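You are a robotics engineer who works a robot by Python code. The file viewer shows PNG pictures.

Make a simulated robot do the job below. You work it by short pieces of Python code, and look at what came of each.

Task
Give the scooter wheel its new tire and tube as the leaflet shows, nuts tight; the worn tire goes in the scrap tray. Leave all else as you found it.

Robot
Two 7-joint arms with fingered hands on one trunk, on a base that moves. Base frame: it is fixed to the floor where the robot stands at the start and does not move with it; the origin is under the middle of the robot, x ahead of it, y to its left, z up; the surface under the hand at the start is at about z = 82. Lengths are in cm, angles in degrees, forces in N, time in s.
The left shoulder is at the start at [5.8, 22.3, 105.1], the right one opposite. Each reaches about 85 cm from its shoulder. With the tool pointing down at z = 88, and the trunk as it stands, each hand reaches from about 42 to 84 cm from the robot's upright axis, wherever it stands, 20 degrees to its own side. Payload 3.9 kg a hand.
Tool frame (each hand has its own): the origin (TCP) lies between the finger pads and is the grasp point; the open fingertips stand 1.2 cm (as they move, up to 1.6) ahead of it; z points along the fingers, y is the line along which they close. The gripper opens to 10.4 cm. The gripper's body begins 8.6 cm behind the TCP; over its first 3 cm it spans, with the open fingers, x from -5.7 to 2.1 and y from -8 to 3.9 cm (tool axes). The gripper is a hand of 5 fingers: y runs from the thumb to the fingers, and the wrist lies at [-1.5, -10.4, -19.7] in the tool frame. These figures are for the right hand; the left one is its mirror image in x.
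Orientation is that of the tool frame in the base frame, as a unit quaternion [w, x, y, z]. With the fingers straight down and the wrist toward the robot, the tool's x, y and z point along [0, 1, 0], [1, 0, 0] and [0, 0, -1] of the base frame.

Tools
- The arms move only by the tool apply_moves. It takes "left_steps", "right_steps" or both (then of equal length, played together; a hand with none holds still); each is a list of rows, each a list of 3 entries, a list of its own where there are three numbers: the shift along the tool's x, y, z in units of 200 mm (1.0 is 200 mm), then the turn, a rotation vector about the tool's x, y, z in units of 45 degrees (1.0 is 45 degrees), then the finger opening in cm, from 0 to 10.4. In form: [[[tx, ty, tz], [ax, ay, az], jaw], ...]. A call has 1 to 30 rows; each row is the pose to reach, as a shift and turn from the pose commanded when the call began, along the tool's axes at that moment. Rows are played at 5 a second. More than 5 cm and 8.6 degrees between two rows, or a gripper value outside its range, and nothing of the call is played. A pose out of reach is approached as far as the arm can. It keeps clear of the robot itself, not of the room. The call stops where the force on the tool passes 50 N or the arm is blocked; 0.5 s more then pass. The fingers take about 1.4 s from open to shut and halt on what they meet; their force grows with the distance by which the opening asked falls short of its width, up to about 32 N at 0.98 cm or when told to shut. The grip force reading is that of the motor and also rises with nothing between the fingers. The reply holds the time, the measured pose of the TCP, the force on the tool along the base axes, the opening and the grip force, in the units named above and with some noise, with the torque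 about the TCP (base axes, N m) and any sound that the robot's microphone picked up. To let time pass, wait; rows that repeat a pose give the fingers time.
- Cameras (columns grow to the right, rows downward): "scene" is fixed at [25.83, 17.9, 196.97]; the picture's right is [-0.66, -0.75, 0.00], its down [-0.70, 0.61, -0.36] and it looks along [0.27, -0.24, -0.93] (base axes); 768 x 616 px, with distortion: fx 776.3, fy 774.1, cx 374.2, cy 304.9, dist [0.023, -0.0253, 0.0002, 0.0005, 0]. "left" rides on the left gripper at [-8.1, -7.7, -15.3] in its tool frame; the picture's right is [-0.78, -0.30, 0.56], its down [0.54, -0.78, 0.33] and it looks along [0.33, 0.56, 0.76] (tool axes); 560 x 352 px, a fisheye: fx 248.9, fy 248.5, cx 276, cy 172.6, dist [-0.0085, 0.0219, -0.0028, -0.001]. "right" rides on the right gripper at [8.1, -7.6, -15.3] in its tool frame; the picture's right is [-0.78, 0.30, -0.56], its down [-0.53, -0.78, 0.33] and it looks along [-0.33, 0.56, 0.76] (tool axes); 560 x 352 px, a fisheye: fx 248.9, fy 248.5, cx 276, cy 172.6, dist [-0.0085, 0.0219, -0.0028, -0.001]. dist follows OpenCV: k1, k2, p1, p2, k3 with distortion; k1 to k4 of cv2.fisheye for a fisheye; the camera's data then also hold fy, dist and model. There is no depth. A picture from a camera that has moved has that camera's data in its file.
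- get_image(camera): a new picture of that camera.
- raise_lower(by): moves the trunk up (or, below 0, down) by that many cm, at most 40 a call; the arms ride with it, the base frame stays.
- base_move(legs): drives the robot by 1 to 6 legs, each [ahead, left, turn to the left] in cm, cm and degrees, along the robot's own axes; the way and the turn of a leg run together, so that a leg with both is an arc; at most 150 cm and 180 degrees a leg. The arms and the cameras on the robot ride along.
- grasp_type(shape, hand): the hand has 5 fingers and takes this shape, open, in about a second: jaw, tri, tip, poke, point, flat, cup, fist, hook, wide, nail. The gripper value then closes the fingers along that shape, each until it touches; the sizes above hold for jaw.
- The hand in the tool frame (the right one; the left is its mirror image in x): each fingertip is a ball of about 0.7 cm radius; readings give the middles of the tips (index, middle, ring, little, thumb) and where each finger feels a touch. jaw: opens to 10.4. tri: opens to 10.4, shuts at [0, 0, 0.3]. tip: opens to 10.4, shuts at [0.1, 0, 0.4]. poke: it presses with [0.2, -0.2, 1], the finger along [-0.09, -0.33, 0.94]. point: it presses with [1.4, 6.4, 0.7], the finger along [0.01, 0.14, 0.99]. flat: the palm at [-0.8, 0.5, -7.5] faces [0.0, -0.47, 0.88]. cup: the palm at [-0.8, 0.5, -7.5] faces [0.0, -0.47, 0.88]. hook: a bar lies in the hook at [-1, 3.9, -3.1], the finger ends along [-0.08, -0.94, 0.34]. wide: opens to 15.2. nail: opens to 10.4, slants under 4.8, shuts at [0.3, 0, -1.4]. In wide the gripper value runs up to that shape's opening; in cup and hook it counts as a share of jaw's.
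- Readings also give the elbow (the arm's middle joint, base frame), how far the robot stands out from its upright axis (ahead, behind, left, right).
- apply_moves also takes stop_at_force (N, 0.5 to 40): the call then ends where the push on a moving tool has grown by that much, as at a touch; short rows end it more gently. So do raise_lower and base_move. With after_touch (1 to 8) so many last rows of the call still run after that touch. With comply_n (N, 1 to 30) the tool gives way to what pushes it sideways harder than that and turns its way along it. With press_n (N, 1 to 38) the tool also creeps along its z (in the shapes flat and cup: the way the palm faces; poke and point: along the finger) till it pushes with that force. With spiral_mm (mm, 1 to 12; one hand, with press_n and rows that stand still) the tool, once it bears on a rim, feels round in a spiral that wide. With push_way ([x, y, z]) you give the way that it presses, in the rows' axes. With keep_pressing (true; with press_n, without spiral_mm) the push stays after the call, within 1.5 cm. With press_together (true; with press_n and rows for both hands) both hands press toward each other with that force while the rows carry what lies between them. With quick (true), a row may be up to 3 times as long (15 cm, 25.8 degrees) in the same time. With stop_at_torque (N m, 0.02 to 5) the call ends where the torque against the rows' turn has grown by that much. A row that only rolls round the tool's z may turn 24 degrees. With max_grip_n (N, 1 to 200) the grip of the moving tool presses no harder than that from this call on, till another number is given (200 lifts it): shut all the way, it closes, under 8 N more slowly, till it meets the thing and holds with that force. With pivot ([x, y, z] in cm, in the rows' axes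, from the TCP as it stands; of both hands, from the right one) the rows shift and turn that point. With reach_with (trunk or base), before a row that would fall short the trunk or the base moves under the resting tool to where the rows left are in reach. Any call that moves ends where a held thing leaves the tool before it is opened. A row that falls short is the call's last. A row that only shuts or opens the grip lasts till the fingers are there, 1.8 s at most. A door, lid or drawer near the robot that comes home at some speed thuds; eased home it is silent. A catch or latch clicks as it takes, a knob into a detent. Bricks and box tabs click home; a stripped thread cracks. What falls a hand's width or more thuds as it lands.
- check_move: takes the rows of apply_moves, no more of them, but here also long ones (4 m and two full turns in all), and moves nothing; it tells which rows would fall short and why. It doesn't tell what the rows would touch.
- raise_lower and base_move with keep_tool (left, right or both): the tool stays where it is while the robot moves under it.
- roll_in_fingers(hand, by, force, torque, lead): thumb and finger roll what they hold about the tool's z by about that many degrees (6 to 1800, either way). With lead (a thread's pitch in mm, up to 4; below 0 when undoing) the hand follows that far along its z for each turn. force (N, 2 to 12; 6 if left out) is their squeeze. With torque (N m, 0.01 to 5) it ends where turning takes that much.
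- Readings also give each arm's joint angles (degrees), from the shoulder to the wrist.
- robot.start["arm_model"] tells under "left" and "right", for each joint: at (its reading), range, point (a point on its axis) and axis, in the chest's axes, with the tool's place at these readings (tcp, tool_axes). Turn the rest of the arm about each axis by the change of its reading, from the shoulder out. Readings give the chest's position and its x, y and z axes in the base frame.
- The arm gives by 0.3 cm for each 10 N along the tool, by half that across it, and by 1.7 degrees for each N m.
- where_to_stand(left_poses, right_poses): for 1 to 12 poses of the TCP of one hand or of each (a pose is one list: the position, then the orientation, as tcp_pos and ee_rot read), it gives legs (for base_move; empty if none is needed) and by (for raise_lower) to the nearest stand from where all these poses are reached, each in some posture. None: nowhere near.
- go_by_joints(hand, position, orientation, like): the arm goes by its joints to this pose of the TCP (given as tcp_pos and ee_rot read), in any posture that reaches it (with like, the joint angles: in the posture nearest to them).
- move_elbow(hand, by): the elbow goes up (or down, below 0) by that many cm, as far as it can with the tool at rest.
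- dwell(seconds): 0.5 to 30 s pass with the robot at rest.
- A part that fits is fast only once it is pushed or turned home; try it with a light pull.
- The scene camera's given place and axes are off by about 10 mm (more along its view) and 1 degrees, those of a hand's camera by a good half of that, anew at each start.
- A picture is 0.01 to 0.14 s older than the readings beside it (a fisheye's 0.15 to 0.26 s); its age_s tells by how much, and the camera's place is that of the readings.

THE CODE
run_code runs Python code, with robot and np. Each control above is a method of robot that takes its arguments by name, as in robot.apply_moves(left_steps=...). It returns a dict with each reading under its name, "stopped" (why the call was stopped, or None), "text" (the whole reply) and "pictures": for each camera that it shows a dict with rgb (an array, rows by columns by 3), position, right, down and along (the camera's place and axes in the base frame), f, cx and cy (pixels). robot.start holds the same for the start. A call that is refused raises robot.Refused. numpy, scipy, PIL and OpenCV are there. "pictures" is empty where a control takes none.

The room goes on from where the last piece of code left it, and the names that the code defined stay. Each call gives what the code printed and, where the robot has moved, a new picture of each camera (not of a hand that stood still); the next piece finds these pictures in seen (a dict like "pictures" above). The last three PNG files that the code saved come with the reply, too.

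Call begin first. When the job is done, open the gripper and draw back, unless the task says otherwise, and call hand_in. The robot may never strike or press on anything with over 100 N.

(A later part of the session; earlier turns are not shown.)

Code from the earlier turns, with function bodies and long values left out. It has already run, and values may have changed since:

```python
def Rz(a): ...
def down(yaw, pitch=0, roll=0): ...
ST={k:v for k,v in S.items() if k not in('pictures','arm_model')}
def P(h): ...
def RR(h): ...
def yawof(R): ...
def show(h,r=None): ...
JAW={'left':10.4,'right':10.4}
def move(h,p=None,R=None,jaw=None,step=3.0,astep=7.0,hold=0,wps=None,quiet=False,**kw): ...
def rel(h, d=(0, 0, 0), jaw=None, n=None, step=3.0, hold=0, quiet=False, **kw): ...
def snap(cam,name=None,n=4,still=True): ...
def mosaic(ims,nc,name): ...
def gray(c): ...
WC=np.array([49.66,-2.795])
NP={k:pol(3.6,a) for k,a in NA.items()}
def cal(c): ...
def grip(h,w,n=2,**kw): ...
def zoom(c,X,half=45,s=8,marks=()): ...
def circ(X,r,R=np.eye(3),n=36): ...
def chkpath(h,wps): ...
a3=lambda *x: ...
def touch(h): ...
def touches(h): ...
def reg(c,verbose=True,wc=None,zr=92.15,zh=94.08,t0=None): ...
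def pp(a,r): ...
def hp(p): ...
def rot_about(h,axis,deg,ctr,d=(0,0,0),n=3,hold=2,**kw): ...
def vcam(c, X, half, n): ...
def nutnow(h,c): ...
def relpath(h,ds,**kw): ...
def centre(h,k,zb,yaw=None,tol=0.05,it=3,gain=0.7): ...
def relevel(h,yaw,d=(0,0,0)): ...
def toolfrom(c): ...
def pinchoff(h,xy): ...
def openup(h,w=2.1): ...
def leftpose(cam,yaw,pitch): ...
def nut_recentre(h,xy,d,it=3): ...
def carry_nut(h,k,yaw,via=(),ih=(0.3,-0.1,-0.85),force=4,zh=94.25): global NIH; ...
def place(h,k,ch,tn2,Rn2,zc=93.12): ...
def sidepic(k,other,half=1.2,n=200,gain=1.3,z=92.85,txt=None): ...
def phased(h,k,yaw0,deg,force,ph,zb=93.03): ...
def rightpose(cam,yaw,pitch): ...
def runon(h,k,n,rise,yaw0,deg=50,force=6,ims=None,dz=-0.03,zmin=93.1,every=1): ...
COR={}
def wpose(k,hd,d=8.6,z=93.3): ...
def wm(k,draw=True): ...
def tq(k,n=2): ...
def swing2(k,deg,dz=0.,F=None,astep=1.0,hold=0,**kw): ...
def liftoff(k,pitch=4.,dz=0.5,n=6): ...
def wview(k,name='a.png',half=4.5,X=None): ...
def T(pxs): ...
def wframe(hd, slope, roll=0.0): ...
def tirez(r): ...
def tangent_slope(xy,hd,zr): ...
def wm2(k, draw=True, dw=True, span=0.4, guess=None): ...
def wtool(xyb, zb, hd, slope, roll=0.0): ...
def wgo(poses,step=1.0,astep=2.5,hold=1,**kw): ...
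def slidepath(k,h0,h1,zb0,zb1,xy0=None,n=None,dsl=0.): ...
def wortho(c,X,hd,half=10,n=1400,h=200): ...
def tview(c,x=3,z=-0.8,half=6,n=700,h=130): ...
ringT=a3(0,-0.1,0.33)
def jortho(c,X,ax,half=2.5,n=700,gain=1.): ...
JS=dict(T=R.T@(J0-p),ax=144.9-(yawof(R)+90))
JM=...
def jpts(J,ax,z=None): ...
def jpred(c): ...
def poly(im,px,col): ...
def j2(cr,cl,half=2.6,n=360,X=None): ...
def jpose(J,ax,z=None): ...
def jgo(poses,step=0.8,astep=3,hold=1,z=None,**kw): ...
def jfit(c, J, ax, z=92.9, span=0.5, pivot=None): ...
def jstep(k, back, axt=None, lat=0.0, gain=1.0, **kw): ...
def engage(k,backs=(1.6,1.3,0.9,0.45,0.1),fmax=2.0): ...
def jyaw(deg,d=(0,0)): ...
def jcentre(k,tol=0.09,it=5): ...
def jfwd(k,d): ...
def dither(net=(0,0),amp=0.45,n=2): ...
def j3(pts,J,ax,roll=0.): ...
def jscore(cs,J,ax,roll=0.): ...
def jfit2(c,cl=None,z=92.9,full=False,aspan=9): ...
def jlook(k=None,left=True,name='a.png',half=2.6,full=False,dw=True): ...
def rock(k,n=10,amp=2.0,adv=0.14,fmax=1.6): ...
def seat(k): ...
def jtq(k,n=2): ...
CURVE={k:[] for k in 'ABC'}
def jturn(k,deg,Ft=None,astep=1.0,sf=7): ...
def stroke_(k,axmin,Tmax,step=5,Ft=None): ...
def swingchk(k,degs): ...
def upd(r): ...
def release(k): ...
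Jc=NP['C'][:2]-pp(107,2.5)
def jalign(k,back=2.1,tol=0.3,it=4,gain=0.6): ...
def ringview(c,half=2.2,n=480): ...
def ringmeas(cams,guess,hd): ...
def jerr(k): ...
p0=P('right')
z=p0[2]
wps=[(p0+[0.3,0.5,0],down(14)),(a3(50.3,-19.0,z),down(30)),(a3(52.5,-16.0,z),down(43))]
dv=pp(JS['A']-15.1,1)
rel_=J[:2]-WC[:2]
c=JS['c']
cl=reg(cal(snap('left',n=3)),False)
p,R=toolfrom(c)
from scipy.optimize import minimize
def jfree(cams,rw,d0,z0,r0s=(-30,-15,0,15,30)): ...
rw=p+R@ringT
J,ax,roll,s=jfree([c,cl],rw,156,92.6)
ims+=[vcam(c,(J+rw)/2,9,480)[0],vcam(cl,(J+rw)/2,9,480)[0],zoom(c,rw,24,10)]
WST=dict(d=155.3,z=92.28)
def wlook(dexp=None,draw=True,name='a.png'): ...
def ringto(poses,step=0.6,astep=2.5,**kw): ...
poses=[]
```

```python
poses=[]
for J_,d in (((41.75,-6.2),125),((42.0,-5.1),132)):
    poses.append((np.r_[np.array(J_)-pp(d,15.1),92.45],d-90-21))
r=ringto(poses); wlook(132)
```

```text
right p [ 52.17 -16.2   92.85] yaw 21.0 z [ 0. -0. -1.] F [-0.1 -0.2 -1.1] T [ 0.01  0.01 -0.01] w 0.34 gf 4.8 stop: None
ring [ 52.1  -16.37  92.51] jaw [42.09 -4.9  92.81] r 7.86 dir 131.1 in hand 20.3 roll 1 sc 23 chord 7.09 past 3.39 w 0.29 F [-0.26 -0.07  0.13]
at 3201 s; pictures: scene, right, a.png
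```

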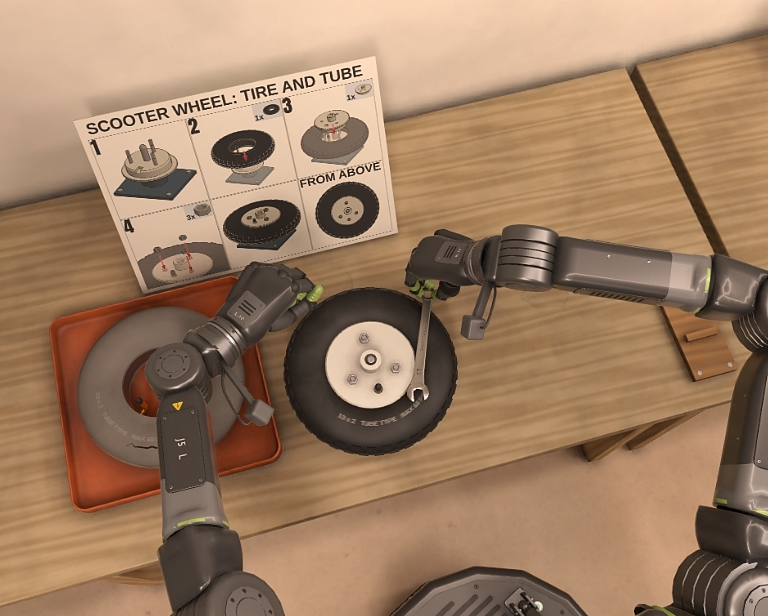

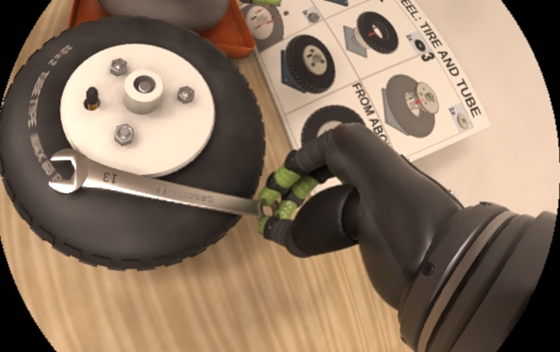

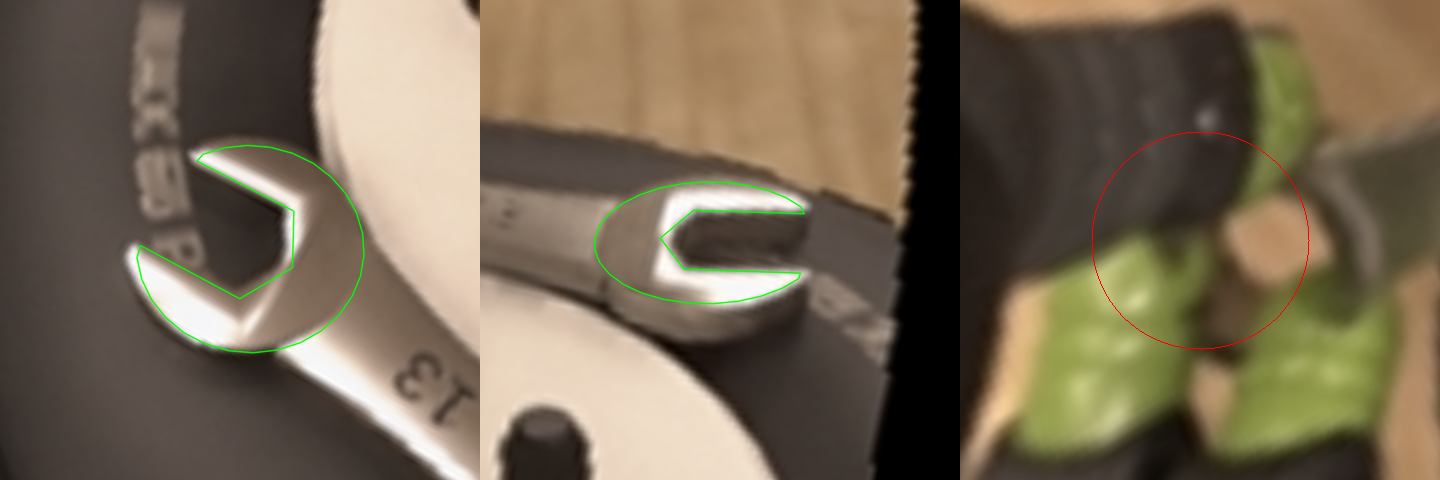

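```python
r=rel('right',(0,0,-0.1),hold=1,quiet=True)
r=grip('right',0,2,max_grip_n=3)
r=upd(robot.apply_moves(right_steps=[[[0,0,0],[0,0,0],float(w)] for w in (0.7,1.05,1.4,1.75,2.1,2.5,3.0,3.4,3.4)])); JAW['right']=3.4; print(touch('right'),r['stopped'])
upd(robot.dwell(seconds=1.0)); c=reg(cal(snap('right',n=3))); cl=reg(cal(snap('left',n=4))); p,R=toolfrom(c)
x,Rn=ringmeas([c,cl],p+R@a3(0.2,-.1,0),131); print('in tool',R.T@(x[:3]-p),p)
mk=[(circ(x[:3],1,Rn),(0,255,0)),(circ(x[:3]-.9*Rn[:,2],1,Rn),(0,0,255)),(p+np.array(ST['right_fingertips'])[[0,1,4]]@R.T,(255,0,0))]
J,ax,roll,s=jfree([c,cl],x[:3],131,92.8,r0s=(-10,0,10)); print(J,ax-15.1,roll,s)
mosaic([zoom(c,x[:3],45,7,mk),zoom(cl,x[:3],35,9,mk)],2,'a.png')
```

```text
no touch None
reg right [ 0.04 -0.   -0.15] 36 92
reg left [-0.   -0.19 -0.12] 34 85
ring top [ 52.09 -15.84  92.84  -0.27   0.07] 0.023202250969998728
in tool [ 0.46  0.11 -0.05] [ 52.15 -16.31  92.8 ]
[41.95 -4.83 92.81] 132.63417817993687 0.9111993780089073 23.1090087890625
at 3207 s; pictures: scene, right, a.png
```

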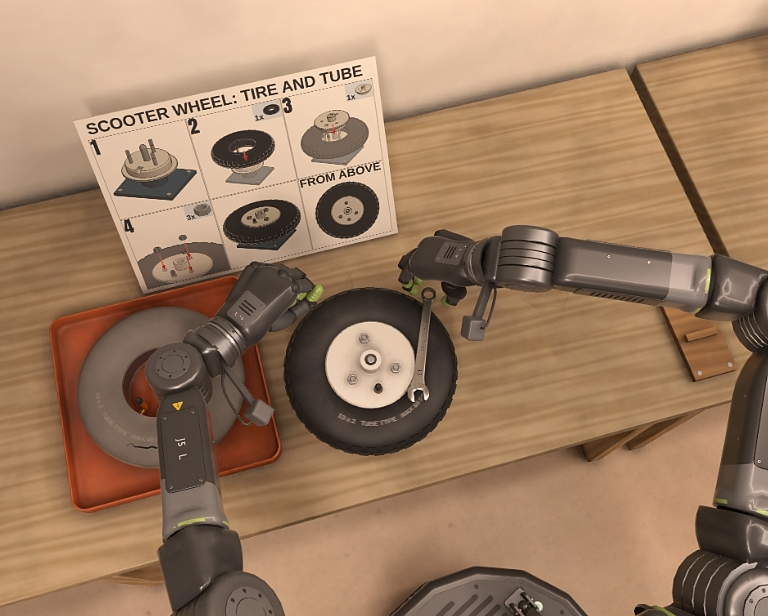

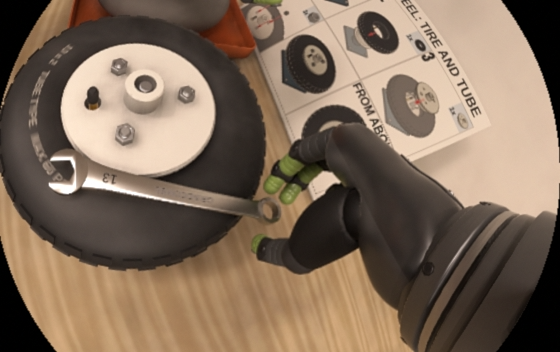

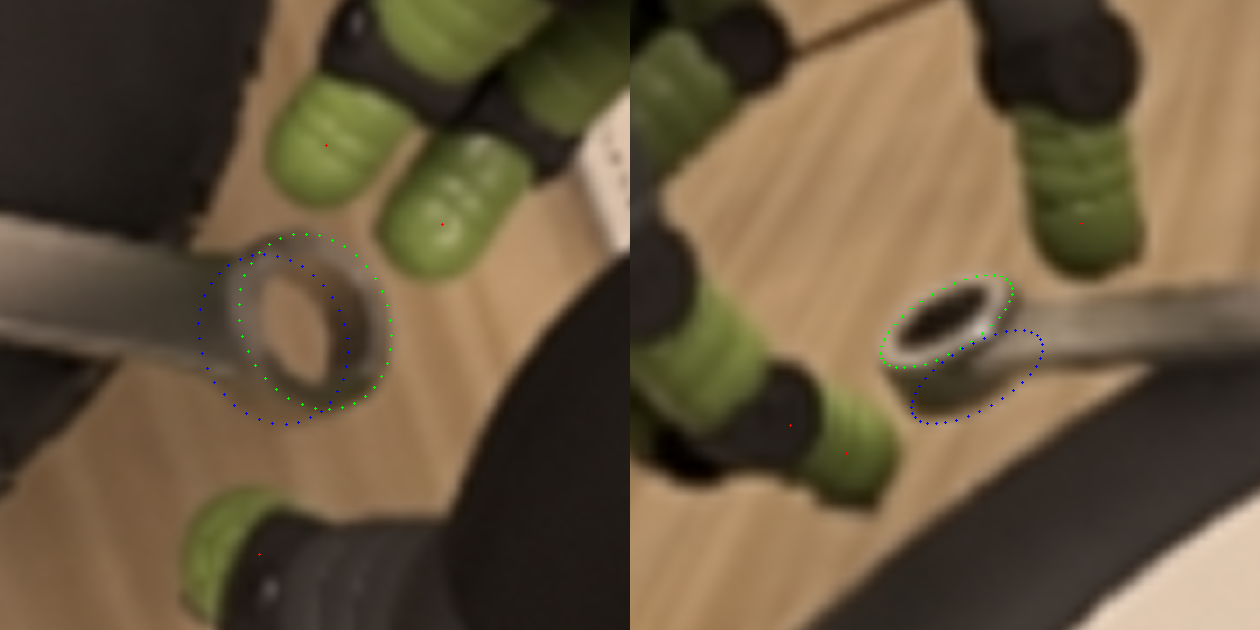

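```python
def regrip(x,d,depth=0.28,g=7):
    Rg=down(d-90); pg=x[:3]-Rg@a3(0,-0.1,-depth)
    grip('right',3.0,1)
    upd(robot.dwell(seconds=0.5)); c=reg(cal(snap('right',n=2)),False); p,R=toolfrom(c); sh=p-P('right')
    r=move('right',pg-sh+[0,0,.5],Rg,step=0.5,astep=4,hold=2,stop_at_force=3,quiet=True)
    for i in range(4):
        upd(robot.dwell(seconds=0.5)); c=reg(cal(snap('right',n=2)),False); p,R=toolfrom(c); e=pg-p; print('to go',R.T@e,touch('right'))
        if abs(e[2])<0.07 and np.linalg.norm(e[:2])<0.2: break
        r=rel('right',e*[.7,.7,1],step=.25,hold=1,stop_at_force=2.6,quiet=True)
    r=grip('right',0,4,max_grip_n=5); r=grip('right',0,2,max_grip_n=g); show('right'); print(touches('right'))
regrip(x,132.6); wlook(132.6)
```

```text
to go [-0.02 -0.07  0.37] no touch
to go [ 0.07 -0.03  0.33] right_touch: [[1.25, 2.17, 1.23], -, -, -, -]
to go [ 0.05 -0.06  0.3 ] right_touch: [[1.29, 2.2, 1.19], -, -, -, -]
to go [ 0.12 -0.03  0.31] right_touch: [[1.32, 2.35, 1.27], -, -, -, -]
right p [ 52.01 -15.83  92.92] yaw 42.7 z [-0.    0.01 -1.  ] F [ 0.1 -0.4 -0.8] T [-0.03 -0.04  0.02] w 1.35 gf 5.1 stop: None
[array([0.62, 0.84, 0.38]), array([-0.5 ,  0.8 ,  0.27]), None, None, array([-0.02, -0.99,  0.31])]
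ring [ 52.17 -15.79  92.44] jaw [41.96 -4.82 92.79] r 7.96 dir 132.9 in hand 0.3 roll -1 sc 22 chord 7.02 past 3.77 w 1.35 F [0.01 0.25 0.05]
at 3220 s; pictures: scene, right, a.png
```

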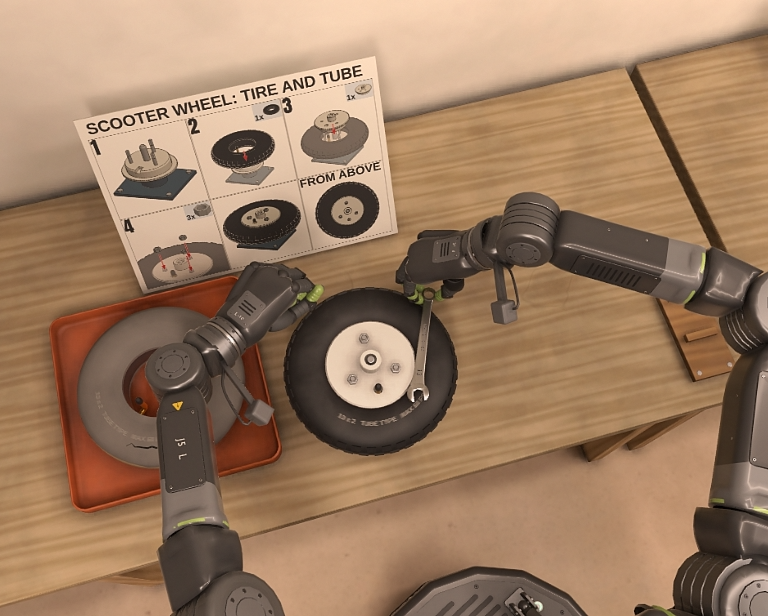

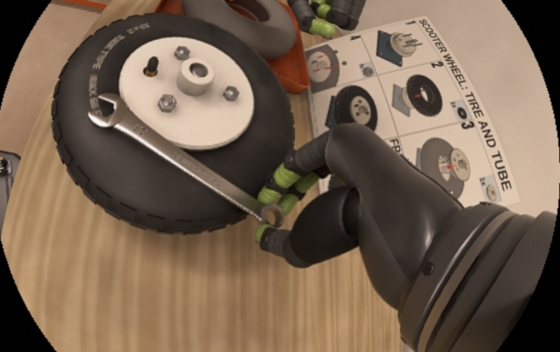

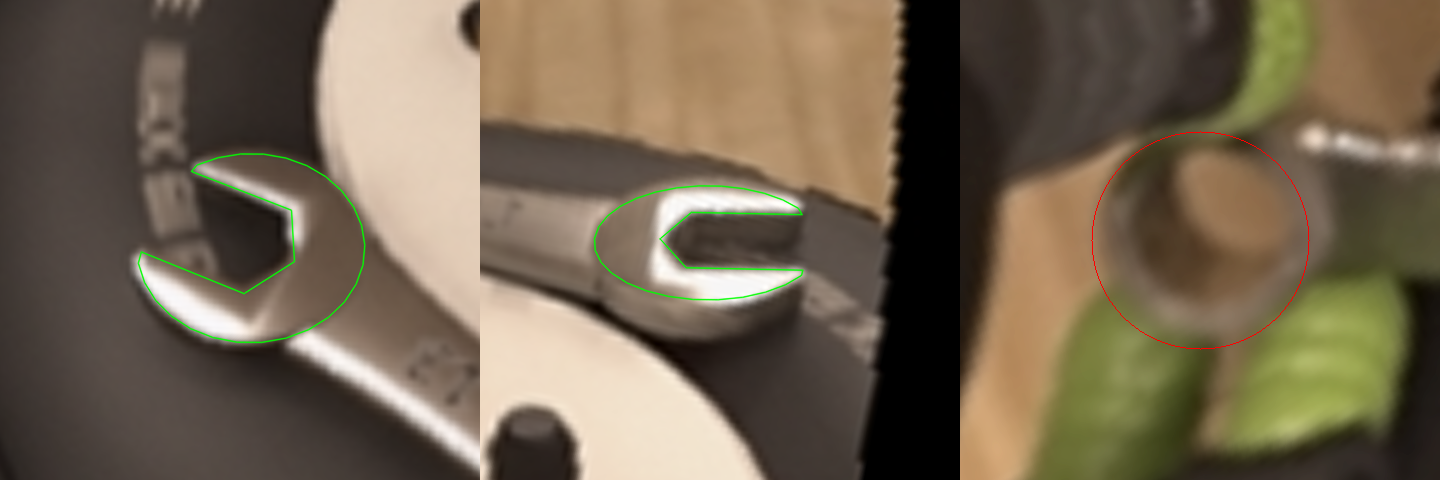

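```python
rw=WST['rw']; cp=rw[:2]+pp(132.9,6.2)
poses=[(np.r_[cp-pp(132.9-a_,6.2+b_),z_],42.7-a_*1.1) for a_,b_,z_ in ((2,0.3,92.25),(4,0.4,92.1),(8,0.5,92.1),(12,0.6,92.1))]
r=ringto(poses,step=0.3,astep=1.5); print(touches('right')); wlook(121)
```

```text
right p [ 51.47 -17.08  92.58] yaw 29.8 z [ 0.    0.01 -1.  ] F [-0.3  1.5  1.6] T [0.03 0.02 0.02] w 1.36 gf 5.1 stop: None
[array([0.56, 0.78, 0.37]), array([-0.39,  0.86,  0.32]), None, None, array([-0.02, -0.97,  0.38])]
ring [ 51.52 -17.12  92.17] jaw [43.9  -4.21 93.25] r 5.93 dir 120.6 in hand 0.9 roll 3 sc 21 chord 5.68 past 1.71 w 1.36 F [ 0.97  0.03 -0.83]
at 3223 s; pictures: scene, right, a.png
```

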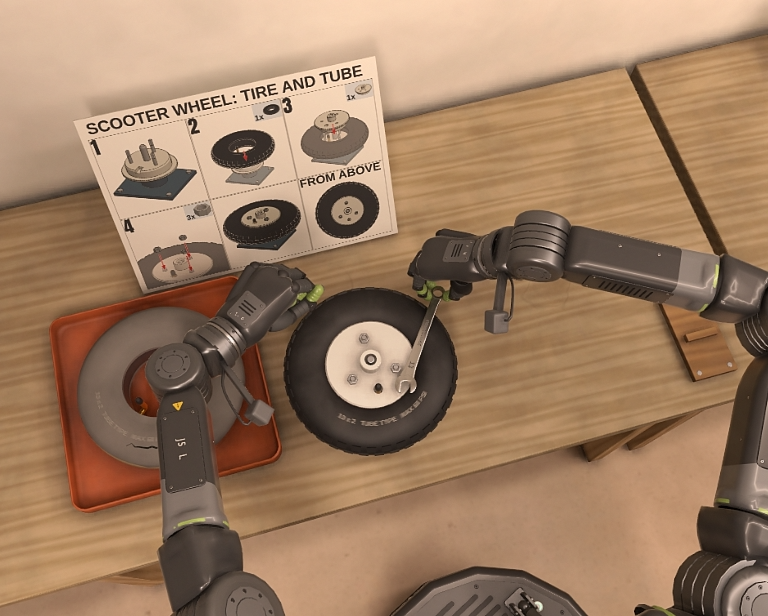

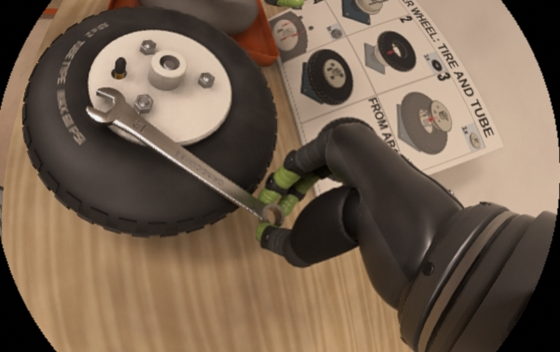

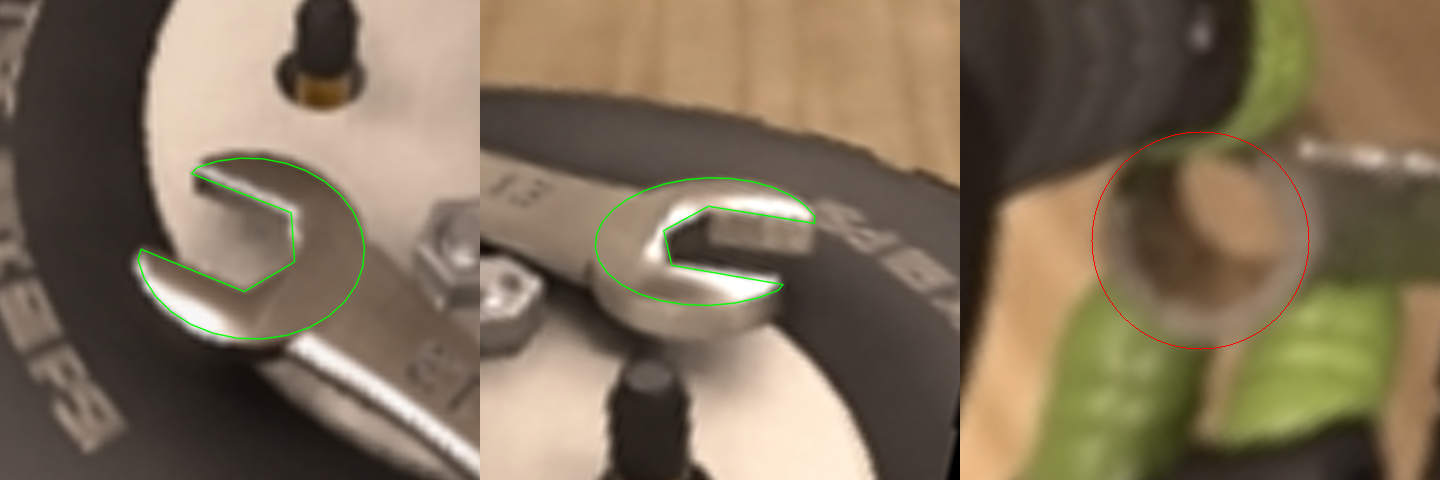

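```python
def letgo():
    r=grip('right',0,2,max_grip_n=3)
    r=upd(robot.apply_moves(right_steps=[[[0,0,0],[0,0,0],float(w)] for w in (0.7,1.05,1.4,1.75,2.1,2.5,3.0,3.0)])); JAW['right']=3.0; print(touch('right'),r['stopped'])
def restmeas(d):
    upd(robot.dwell(seconds=1.0)); c=reg(cal(snap('right',n=3)),False); cl=reg(cal(snap('left',n=4)),False); p,R=toolfrom(c)
    x,Rn=ringmeas([c,cl],p+R@a3(0.1,-.1,0),d); print('in tool',R.T@(x[:3]-p))
    J,ax,roll,s=jfree([c,cl],x[:3],d,92.8,r0s=(-10,0,10)); print(J,ax-15.1,roll,s); return x,ax-15.1,s
r=rel('right',(0,0,0.25),hold=2,quiet=True); letgo(); x,d,s=restmeas(120.6)
if s>17 and abs(x[2]-92.85)<0.2:
    regrip(x,d); wlook(d)
```

```text
no touch None
ring top [ 51.42 -17.07  92.78  -0.02   0.09] 0.009609221680886737
in tool [ 0.03 -0.13 -0.05]
[43.81 -4.18 92.83] 120.56460048749594 0.8987862266146313 21.991493225097656
to go [0.06 0.01 0.53] no touch
to go [0.   0.05 0.06] no touch
right p [ 51.33 -17.    92.6 ] yaw 30.2 z [ 0.   -0.01 -1.  ] F [-0.1  0.1  0.2] T [ 0.01 -0.01 -0.03] w 1.23 gf 4.9 stop: None
[array([0.65, 0.74, 0.27]), array([-0.64,  0.85,  0.42]), None, None, array([-0.01, -1.06,  0.24])]
ring [ 51.39 -17.09  92.24] jaw [44.03 -4.09 92.84] r 5.78 dir 119.6 in hand -0.7 roll 2 sc 22 chord 5.54 past 1.65 w 1.22 F [-0.14  0.   -0.06]
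at 3236 s; pictures: scene, a.png
```

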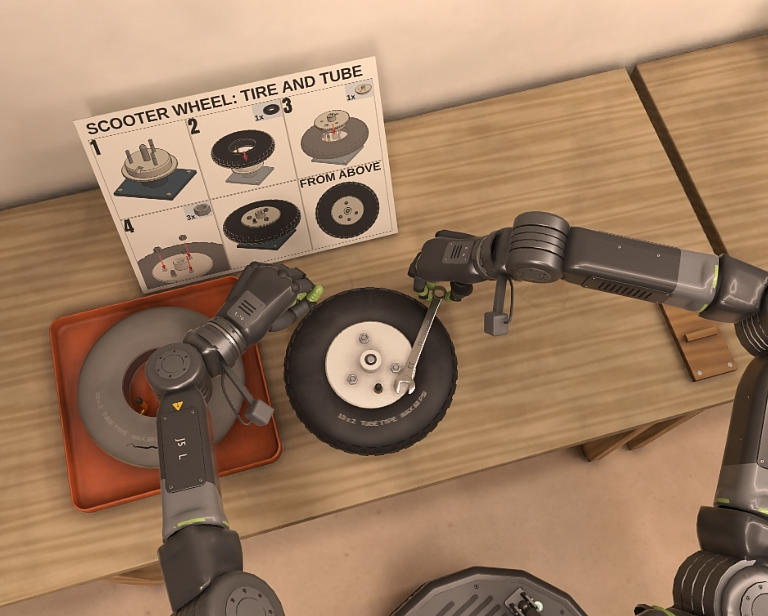

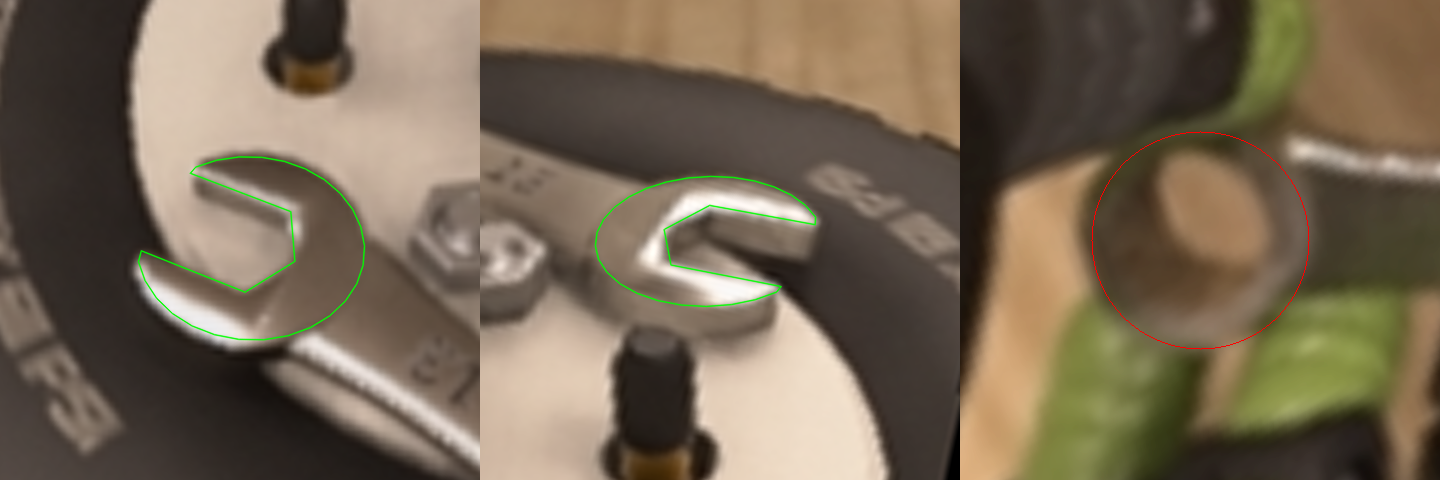

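```python
CJ1=JS['c']; ZT=92.92; JS['T']=a3(15.08,0.0,0.0); JS['ax']=15.1
r=rel('right',(0,0,0.3),n=2,quiet=True)
path=[(np.array([44.9,-6.3]),135),(np.array([46.2,-7.6]),126),(np.array([47.5,-7.7]),113),(Jc+[0.2,0.05],106)]
r=jgo(path,step=0.8,astep=3,stop_at_force=4); print(touches('right'),ST['right_joint angles'])
r=dither(n=1); jlook('C',name=None,left=False)
ok=JS['s']>15 and jalign('C'); print(ok)
if ok: print(rock('C',7))
ims=jlook('C',dw=False); mosaic(ims+[ringview(JS['c'])],4,'a.png')
```

```text
right p [ 47.8  -22.21  92.81] yaw 1.0 z [-0.  0. -1.] F [-0.4 -1.3 -0.2] T [ 0.01 -0.01  0.  ] w 1.21 gf 4.9 stop: None
[array([0.6 , 0.66, 0.38]), array([-0.59,  0.79,  0.43]), None, None, array([-0.11, -1.1 ,  0.32])] [114.4, 69.4, -100.4, 110.9, 72.0, -65.2, 45.2]
jaw [47.98 -7.24 92.9 ] ax 104.5 L 14.90 roll 0 sc 20 | in hand -1.6 w 1.24 F [-0.1 -0.2  0.5] | ahead 2.57 left 0.60 ang 1.5
jaw [47.11 -7.02 92.9 ] ax 106.0 L 14.85 roll 0 sc 20 | in hand -0.1 w 1.35 F [ 0.4 -0.1  0.3] | ahead 2.13 left -0.24 ang 0.0
True
  yaw -1.4 adv 0.30 jaw [47.21 -6.72 92.9 ] ax 105.6 L 14.85 roll 0 sc 20 | in hand 0.7 w 1.35 F [-0.3 -0.1  0.5] | ahead 1.86 left -0.04 ang 0.4
  yaw -0.2 adv 0.30 jaw [47.26 -6.42 92.9 ] ax 105.0 L 14.85 roll 0 sc 19 | in hand 0.5 w 1.35 F [-0.7 -0.   0.5] | ahead 1.59 left 0.10 ang 1.0
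  yaw 0.9 adv 0.14 jaw [47.11 -6.08 92.9 ] ax 105.4 L 14.95 roll 0 sc 19 | in hand 0.1 w 1.28 F [ 0.2 -0.1  0.3] | ahead 1.22 left 0.03 ang 0.6
  yaw 0.1 adv 0.14 jaw [47.1  -5.98 92.9 ] ax 105.3 L 14.95 roll 0 sc 18 | in hand -0.0 w 1.28 F [-0.3  0.   0.6] | ahead 1.12 left 0.05 ang 0.7
-0.576231298015172
jaw [47.1  -5.98 92.9 ] ax 105.3 L 14.95 roll 0 sc 18 | in hand -0.0 w 1.28 F [-0.3  0.   0.6] | ahead 1.12 left 0.05 ang 0.7
at 3252 s; pictures: scene, right, a.png
```

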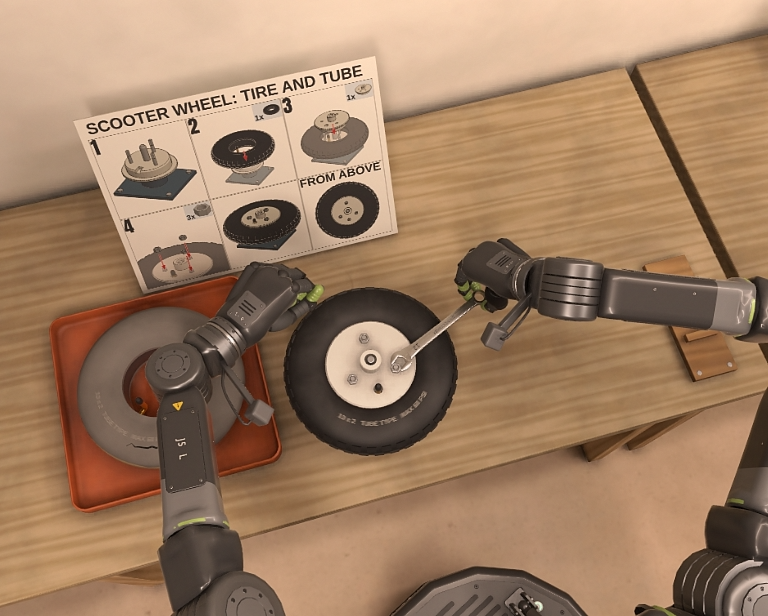

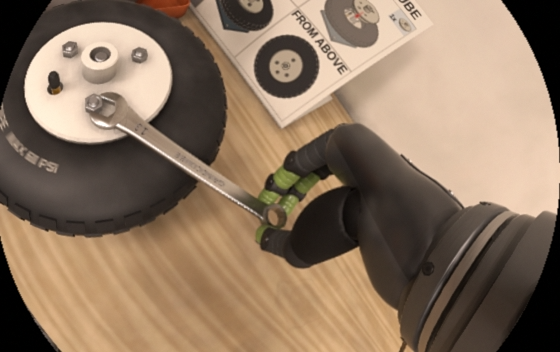

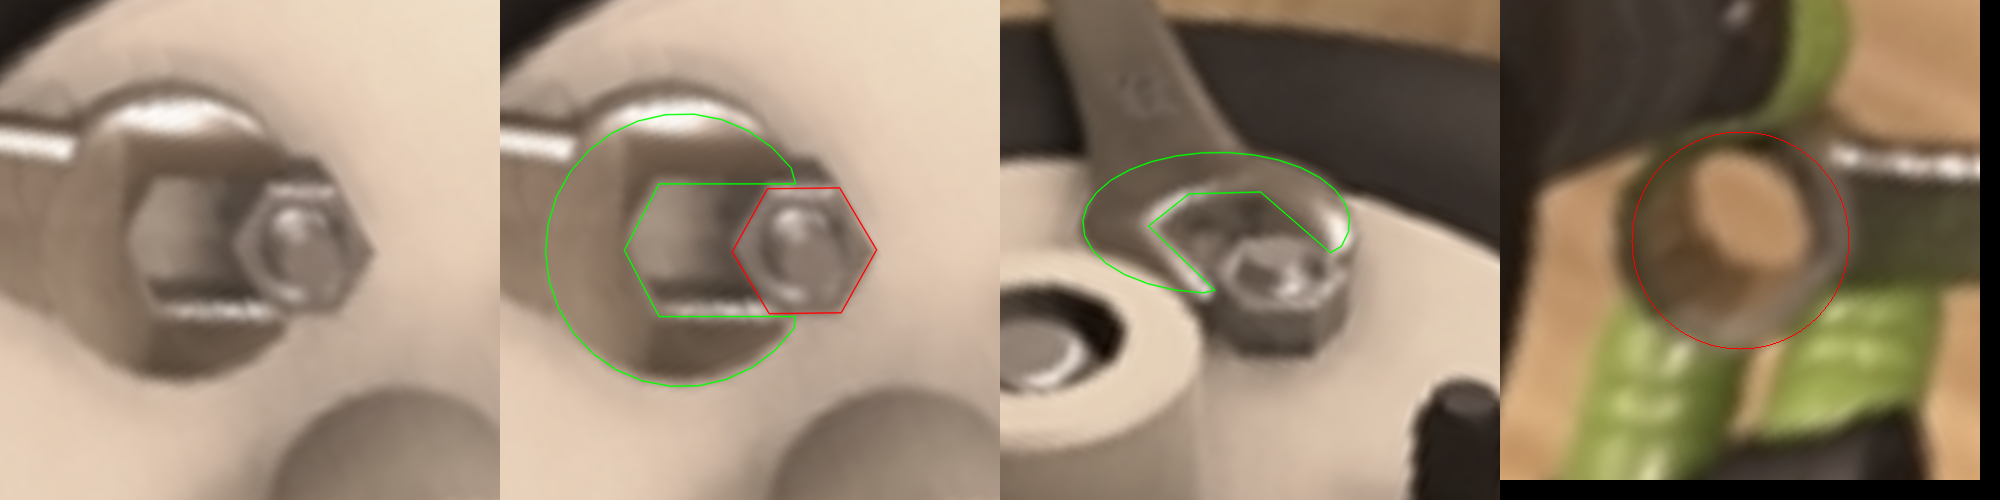

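```python
def seat(k):
    for i in range(6):
        a_=jerr(k)[0]
        if a_<0.22: return True
        f,s=jfwd(k,min(0.45,a_-0.15))
        if f<-1.3 or s: print('blocked',f,s); return jerr(k)[0]<0.33
    return jerr(k)[0]<0.33
def jturn(k,deg,Ft=None,astep=1.0,sf=7,n=1):
    ex=RR('right')[:,0]; d=np.zeros(3)
    if Ft is not None:
        d=ex*np.clip(Ft[0]*0.03,-.08,.08)
        if abs(Ft[0])<0.8 and jerr(k)[0]>0.28: d=d+ex*0.05
    r=rot_about('right',(0,0,1),-deg,np.r_[JS['J'][:2]*.5+NP[k][:2]*.5-JS['sh'][:2],92.6],d=d,n=max(1,int(np.ceil(abs(deg)/astep))),hold=0,stop_at_force=sf)
    T_,Ft=jtq(k,n); jlook(k,name=None,left=False,dw=False)
    print('     T %.2f'%T_,'gf',ST['right_gripper_force'],r['stopped'] or '')
    CURVE[k].append((JS['A'],T_)); return T_,Ft,r['stopped']
def stroke_(k,axmin,Tmax,step=7,Ft=None,astep=1.4):
    T_=0
    while JS['A']>axmin+1.0:
        T_,Ft,s=jturn(k,min(step,JS['A']-axmin),Ft,astep=astep)
        if s or T_>Tmax or ST['right_gripper_width']<0.55 or jerr(k)[0]>0.5 or JS['s']<13: print('halt'); return T_,s
    return T_,None
ok=seat('C'); print(ok)
if ok:
    print(swingchk('C',np.arange(10,76,10).tolist()+[76]))
    print(stroke_('C',45,0.6,step=8))
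print(ST['right_joint angles']); ims=jlook('C',dw=False); mosaic(ims+[ringview(JS['c'])],4,'a.png')
```

```text
jaw [47.01 -5.54 92.9 ] ax 105.1 L 14.95 roll 0 sc 17 | in hand -0.3 w 1.29 F [-0.4 -0.4  0.3] | ahead 0.68 left 0.08 ang 0.9
jaw [46.93 -5.21 92.9 ] ax 104.9 L 14.95 roll 0 sc 18 | in hand -0.5 w 1.29 F [0.2 0.1 0.6] | ahead 0.34 left 0.09 ang 1.1
jaw [46.88 -4.96 92.9 ] ax 105.2 L 14.95 roll 0 sc 20 | in hand -0.2 w 1.29 F [-0.6  0.1  0.3] | ahead 0.09 left 0.11 ang 0.8
True
every row is in reach
jaw [46.84 -5.05 92.9 ] ax 96.9 L 14.85 roll 0 sc 20 | in hand -0.5 w 1.17 F [-2.   0.1  0.8] | ahead 0.16 left 0.07 ang 9.1
     T 0.02 gf 5.3 
jaw [46.82 -5.04 92.9 ] ax 89.1 L 14.90 roll 0 sc 20 | in hand -0.3 w 1.27 F [0.7 0.4 0.7] | ahead 0.15 left 0.08 ang 16.9
     T 0.08 gf 4.7 
jaw [46.82 -5.06 92.9 ] ax 81.4 L 14.90 roll 0 sc 19 | in hand -0.3 w 1.27 F [0.9 0.2 0.4] | ahead 0.16 left 0.09 ang 24.6
     T 0.07 gf 4.4 
jaw [46.79 -5.06 92.9 ] ax 73.4 L 14.90 roll 0 sc 19 | in hand -0.2 w 1.22 F [-0.8  1.   0.3] | ahead 0.16 left 0.08 ang -27.4
     T 0.14 gf 5.1 
jaw [46.75 -5.04 92.9 ] ax 65.4 L 14.95 roll 0 sc 19 | in hand -0.2 w 1.24 F [2.6 0.7 0.5] | ahead 0.16 left 0.06 ang -19.4
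     T 0.12 gf 7.1 
jaw [46.74 -5.04 92.9 ] ax 57.7 L 14.95 roll 0 sc 19 | in hand -0.0 w 1.26 F [0.8 0.8 0.7] | ahead 0.16 left 0.08 ang -11.7
     T 0.11 gf 5.6 
jaw [46.72 -5.08 92.9 ] ax 49.7 L 14.90 roll 0 sc 17 | in hand -0.0 w 1.26 F [-0.6  1.4  0.5] | ahead 0.20 left 0.11 ang -3.7
     T 0.21 gf 5.3 
jaw [46.72 -5.06 92.9 ] ax 44.9 L 14.90 roll 0 sc 18 | in hand -0.0 w 1.29 F [-0.1  1.7  0.4] | ahead 0.18 left 0.11 ang 1.1
     T 0.28 gf 4.9 
(np.float64(0.2820432906437811), None)
[114.9, 45.5, -97.0, 134.0, 81.2, -116.4, 143.2]
jaw [46.72 -5.06 92.9 ] ax 44.9 L 14.90 roll 0 sc 18 | in hand -0.0 w 1.29 F [-0.1  1.7  0.4] | ahead 0.18 left 0.11 ang 1.1
at 3273 s; pictures: scene, right, a.png
```

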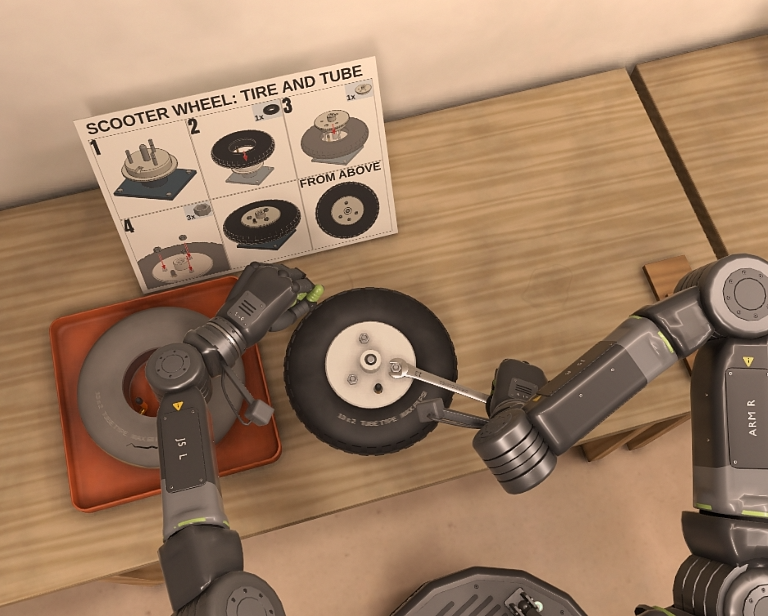

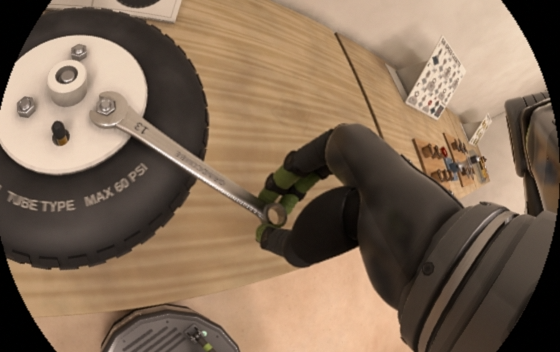

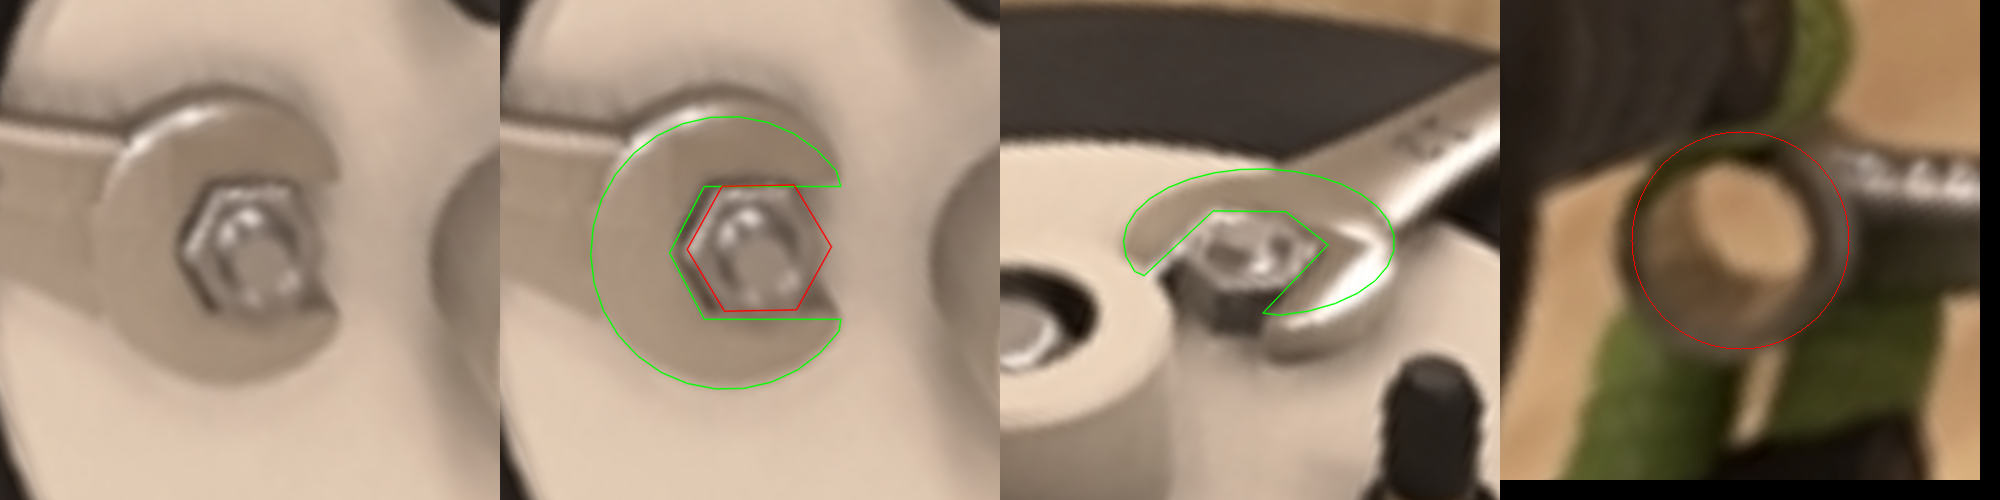

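```python
def offchk(k,deg):
    C=np.r_[NP[k][:2]-JS['sh'][:2],0]; p0,R0_=P('right'),RR('right'); w=[(C+Rz(-d)@(p0-C),Rz(-d)@R0_) for d in list(np.arange(4,deg,4))+[deg,deg-4.5]]
    w.append((w[-1][0]-np.r_[pp(JS['A']-deg+4.5,2.3),0],w[-1][1])); n,t=chkpath('right',w); return t[:t.find('\nright fingertips')]
t=offchk('C',14); print(t)
if t.startswith('every'):
    print(stroke_('C',31,0.6,step=7)); print(ST['right_joint angles'])
    COR['C']=(JS['A']+4)%60; print(COR)
    print(release('C'))
ims=jlook('C',dw=False); mosaic(ims+[ringview(JS['c'])],4,'a.png')
```

```text
every row is in reach
jaw [46.68 -5.04 92.9 ] ax 38.2 L 14.85 roll 0 sc 17 | in hand 0.3 w 1.23 F [-1.9  1.6  0.5] | ahead 0.19 left 0.09 ang 7.8
     T 0.23 gf 7.0 
jaw [46.65 -4.96 92.9 ] ax 31.3 L 14.90 roll 0 sc 19 | in hand 0.2 w 1.18 F [2.2 1.8 0.3] | ahead 0.18 left 0.03 ang 14.7
     T 0.27 gf 7.4 
(np.float64(0.26906200899615457), None)
[133.1, 31.1, -116.0, 129.3, 99.3, -102.8, 162.1]
{'A': np.float64(49.943560790532054), 'B': np.float64(58.0), 'C': np.float64(35.3198758668314)}
jaw [46.66 -5.07 92.9 ] ax 35.5 L 14.90 roll 0 sc 18 | in hand 0.3 w 1.20 F [ 0.2 -0.1  0.4] | ahead 0.22 left 0.12 ang -0.2
     T -0.02 gf 4.7 
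jaw [45.98 -5.42 92.9 ] ax 35.7 L 14.85 roll 0 sc 17 | in hand 0.5 w 1.20 F [0.2 0.  0.4] | ahead 0.98 left 0.00 ang -0.4
jaw [45.53 -5.83 92.9 ] ax 35.7 L 14.95 roll 0 sc 17 | in hand 0.6 w 1.20 F [ 0.2 -0.1  0.3] | ahead 1.59 left 0.07 ang -0.4
jaw [44.89 -6.19 92.9 ] ax 36.0 L 14.85 roll 0 sc 19 | in hand 0.9 w 1.21 F [0.3 0.1 0.5] | ahead 2.31 left -0.02 ang -0.7
True
jaw [44.89 -6.19 92.9 ] ax 36.0 L 14.85 roll 0 sc 20 | in hand 0.9 w 1.21 F [0.3 0.1 0.5] | ahead 2.31 left -0.02 ang -0.7
at 3285 s; pictures: scene, right, a.png
```

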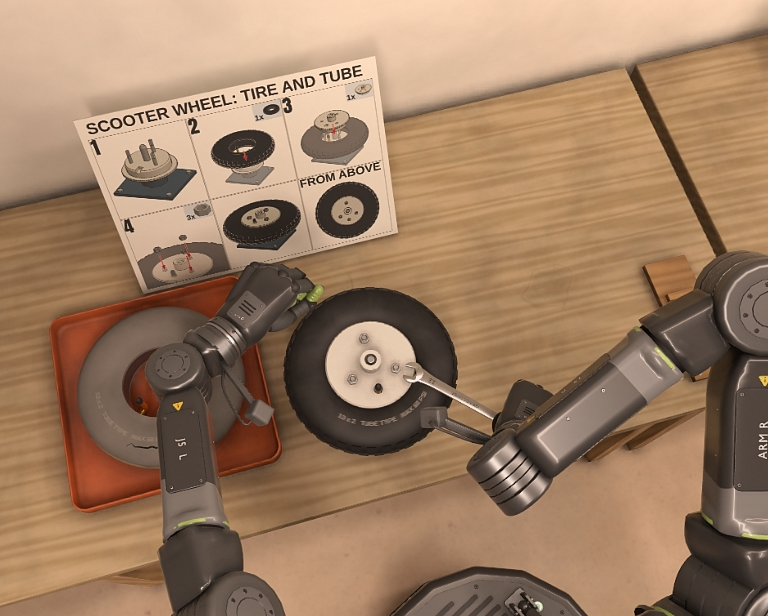

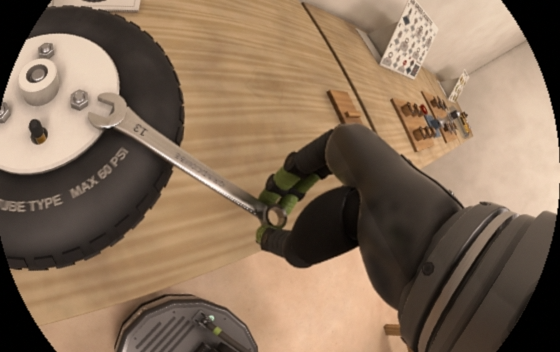

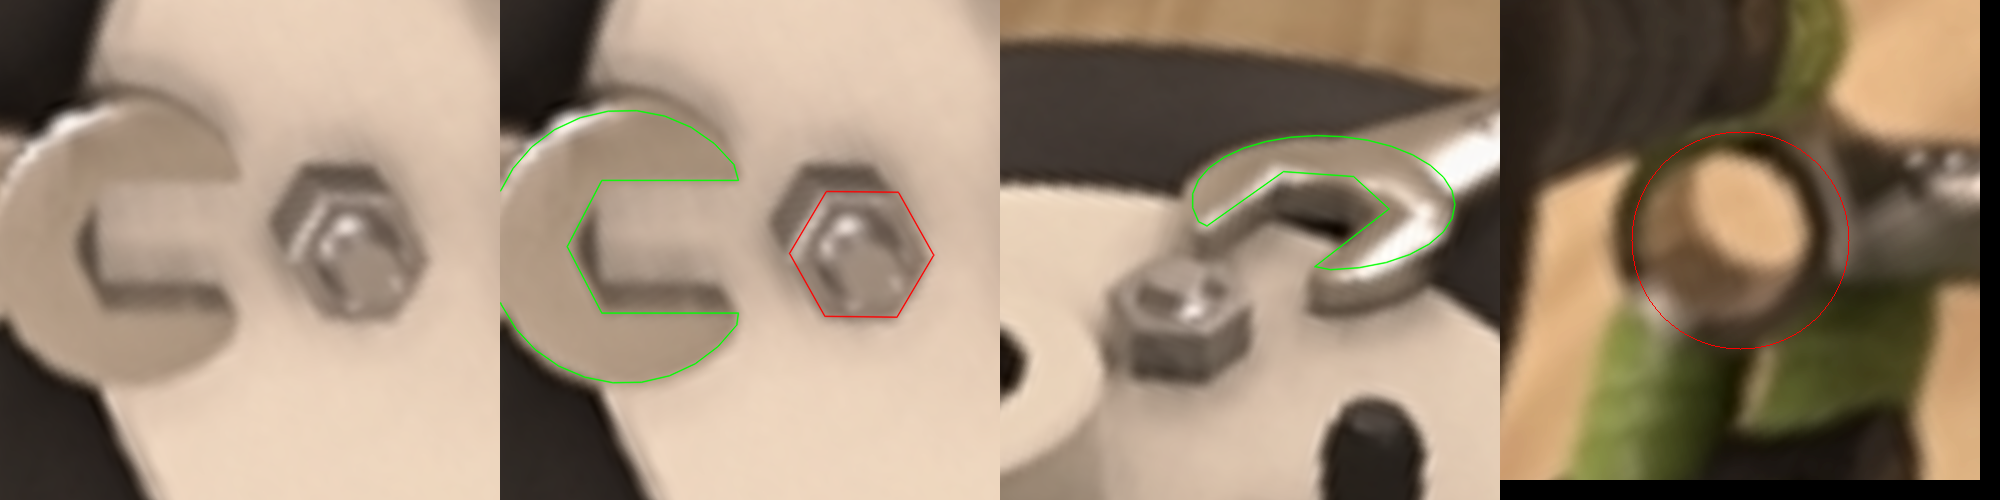

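```python
JS['T']=a3(14.9,0.0,0.0); JS['ax']=15.1
def around(k,ax1,back=2.5):
    a0=JS['A']; n=max(2,int(abs(ax1-a0)/12)); path=[(NP[k][:2]-pp(a_,back),a_) for a_ in np.linspace(a0,ax1,n+1)[1:]]
    n_,t=chkpath('right',[(p_-JS['sh']*[1,1,0],R_) for p_,R_ in (jpose(*q) for q in path)])
    if not t.startswith('every'): print(t[:300]); return False
    r=jgo(path,step=1.1,astep=3.6,stop_at_force=4); print(ST['right_joint angles'])
    if r['stopped']: return False
    r=dither(n=1); jlook(k,name=None,left=False); return JS['s']>15
ok=around('C',154.5) and jalign('C'); print(ok)
if ok: print(rock('C',7))
ims=jlook('C',dw=False); mosaic(ims+[ringview(JS['c'])],4,'a.png')
```

```text
right p [ 60.3  -15.5   93.03] yaw 49.3 z [ 0. -0. -1.] F [-0.5 -0.5 -0.4] T [ 0.   -0.02  0.05] w 1.15 gf 4.8 stop: None
[110.0, 42.5, -103.6, 63.9, 120.4, -57.6, -35.2]
jaw [48.91 -5.71 92.9 ] ax 154.3 L 14.85 roll 0 sc 20 | in hand -0.2 w 1.15 F [0.1 0.3 0.5] | ahead 2.25 left 0.24 ang 1.0
True
  yaw 1.4 adv 0.30 jaw [48.6  -5.84 92.9 ] ax 155.2 L 14.80 roll 0 sc 21 | in hand -0.7 w 1.15 F [-0.2  0.4  0.4] | ahead 2.02 left -0.04 ang 0.1
  yaw -0.2 adv 0.30 jaw [48.15 -5.8  92.9 ] ax 155.8 L 14.85 roll 0 sc 21 | in hand -0.0 w 1.33 F [0.1 0.2 0.4] | ahead 1.60 left -0.21 ang -0.5
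  yaw -1.3 adv 0.14 jaw [48.1  -5.55 92.9 ] ax 155.0 L 14.85 roll 0 sc 20 | in hand 0.3 w 1.23 F [ 0.1 -0.3  0.7] | ahead 1.45 left 0.01 ang 0.3
  yaw 0.0 adv 0.14 jaw [47.98 -5.48 92.9 ] ax 155.1 L 14.85 roll 0 sc 20 | in hand 0.4 w 1.16 F [-0.1  0.1  0.8] | ahead 1.30 left 0.02 ang 0.2
  yaw 0.1 adv 0.14 jaw [47.83 -5.45 92.9 ] ax 155.1 L 14.85 roll 0 sc 20 | in hand 0.3 w 1.16 F [0.1 0.1 0.5] | ahead 1.16 left -0.02 ang 0.2
0.07325097693654517
jaw [47.83 -5.45 92.9 ] ax 155.1 L 14.85 roll 0 sc 20 | in hand 0.3 w 1.16 F [0.1 0.1 0.5] | ahead 1.16 left -0.02 ang 0.2
at 3309 s; pictures: scene, right, a.png
```

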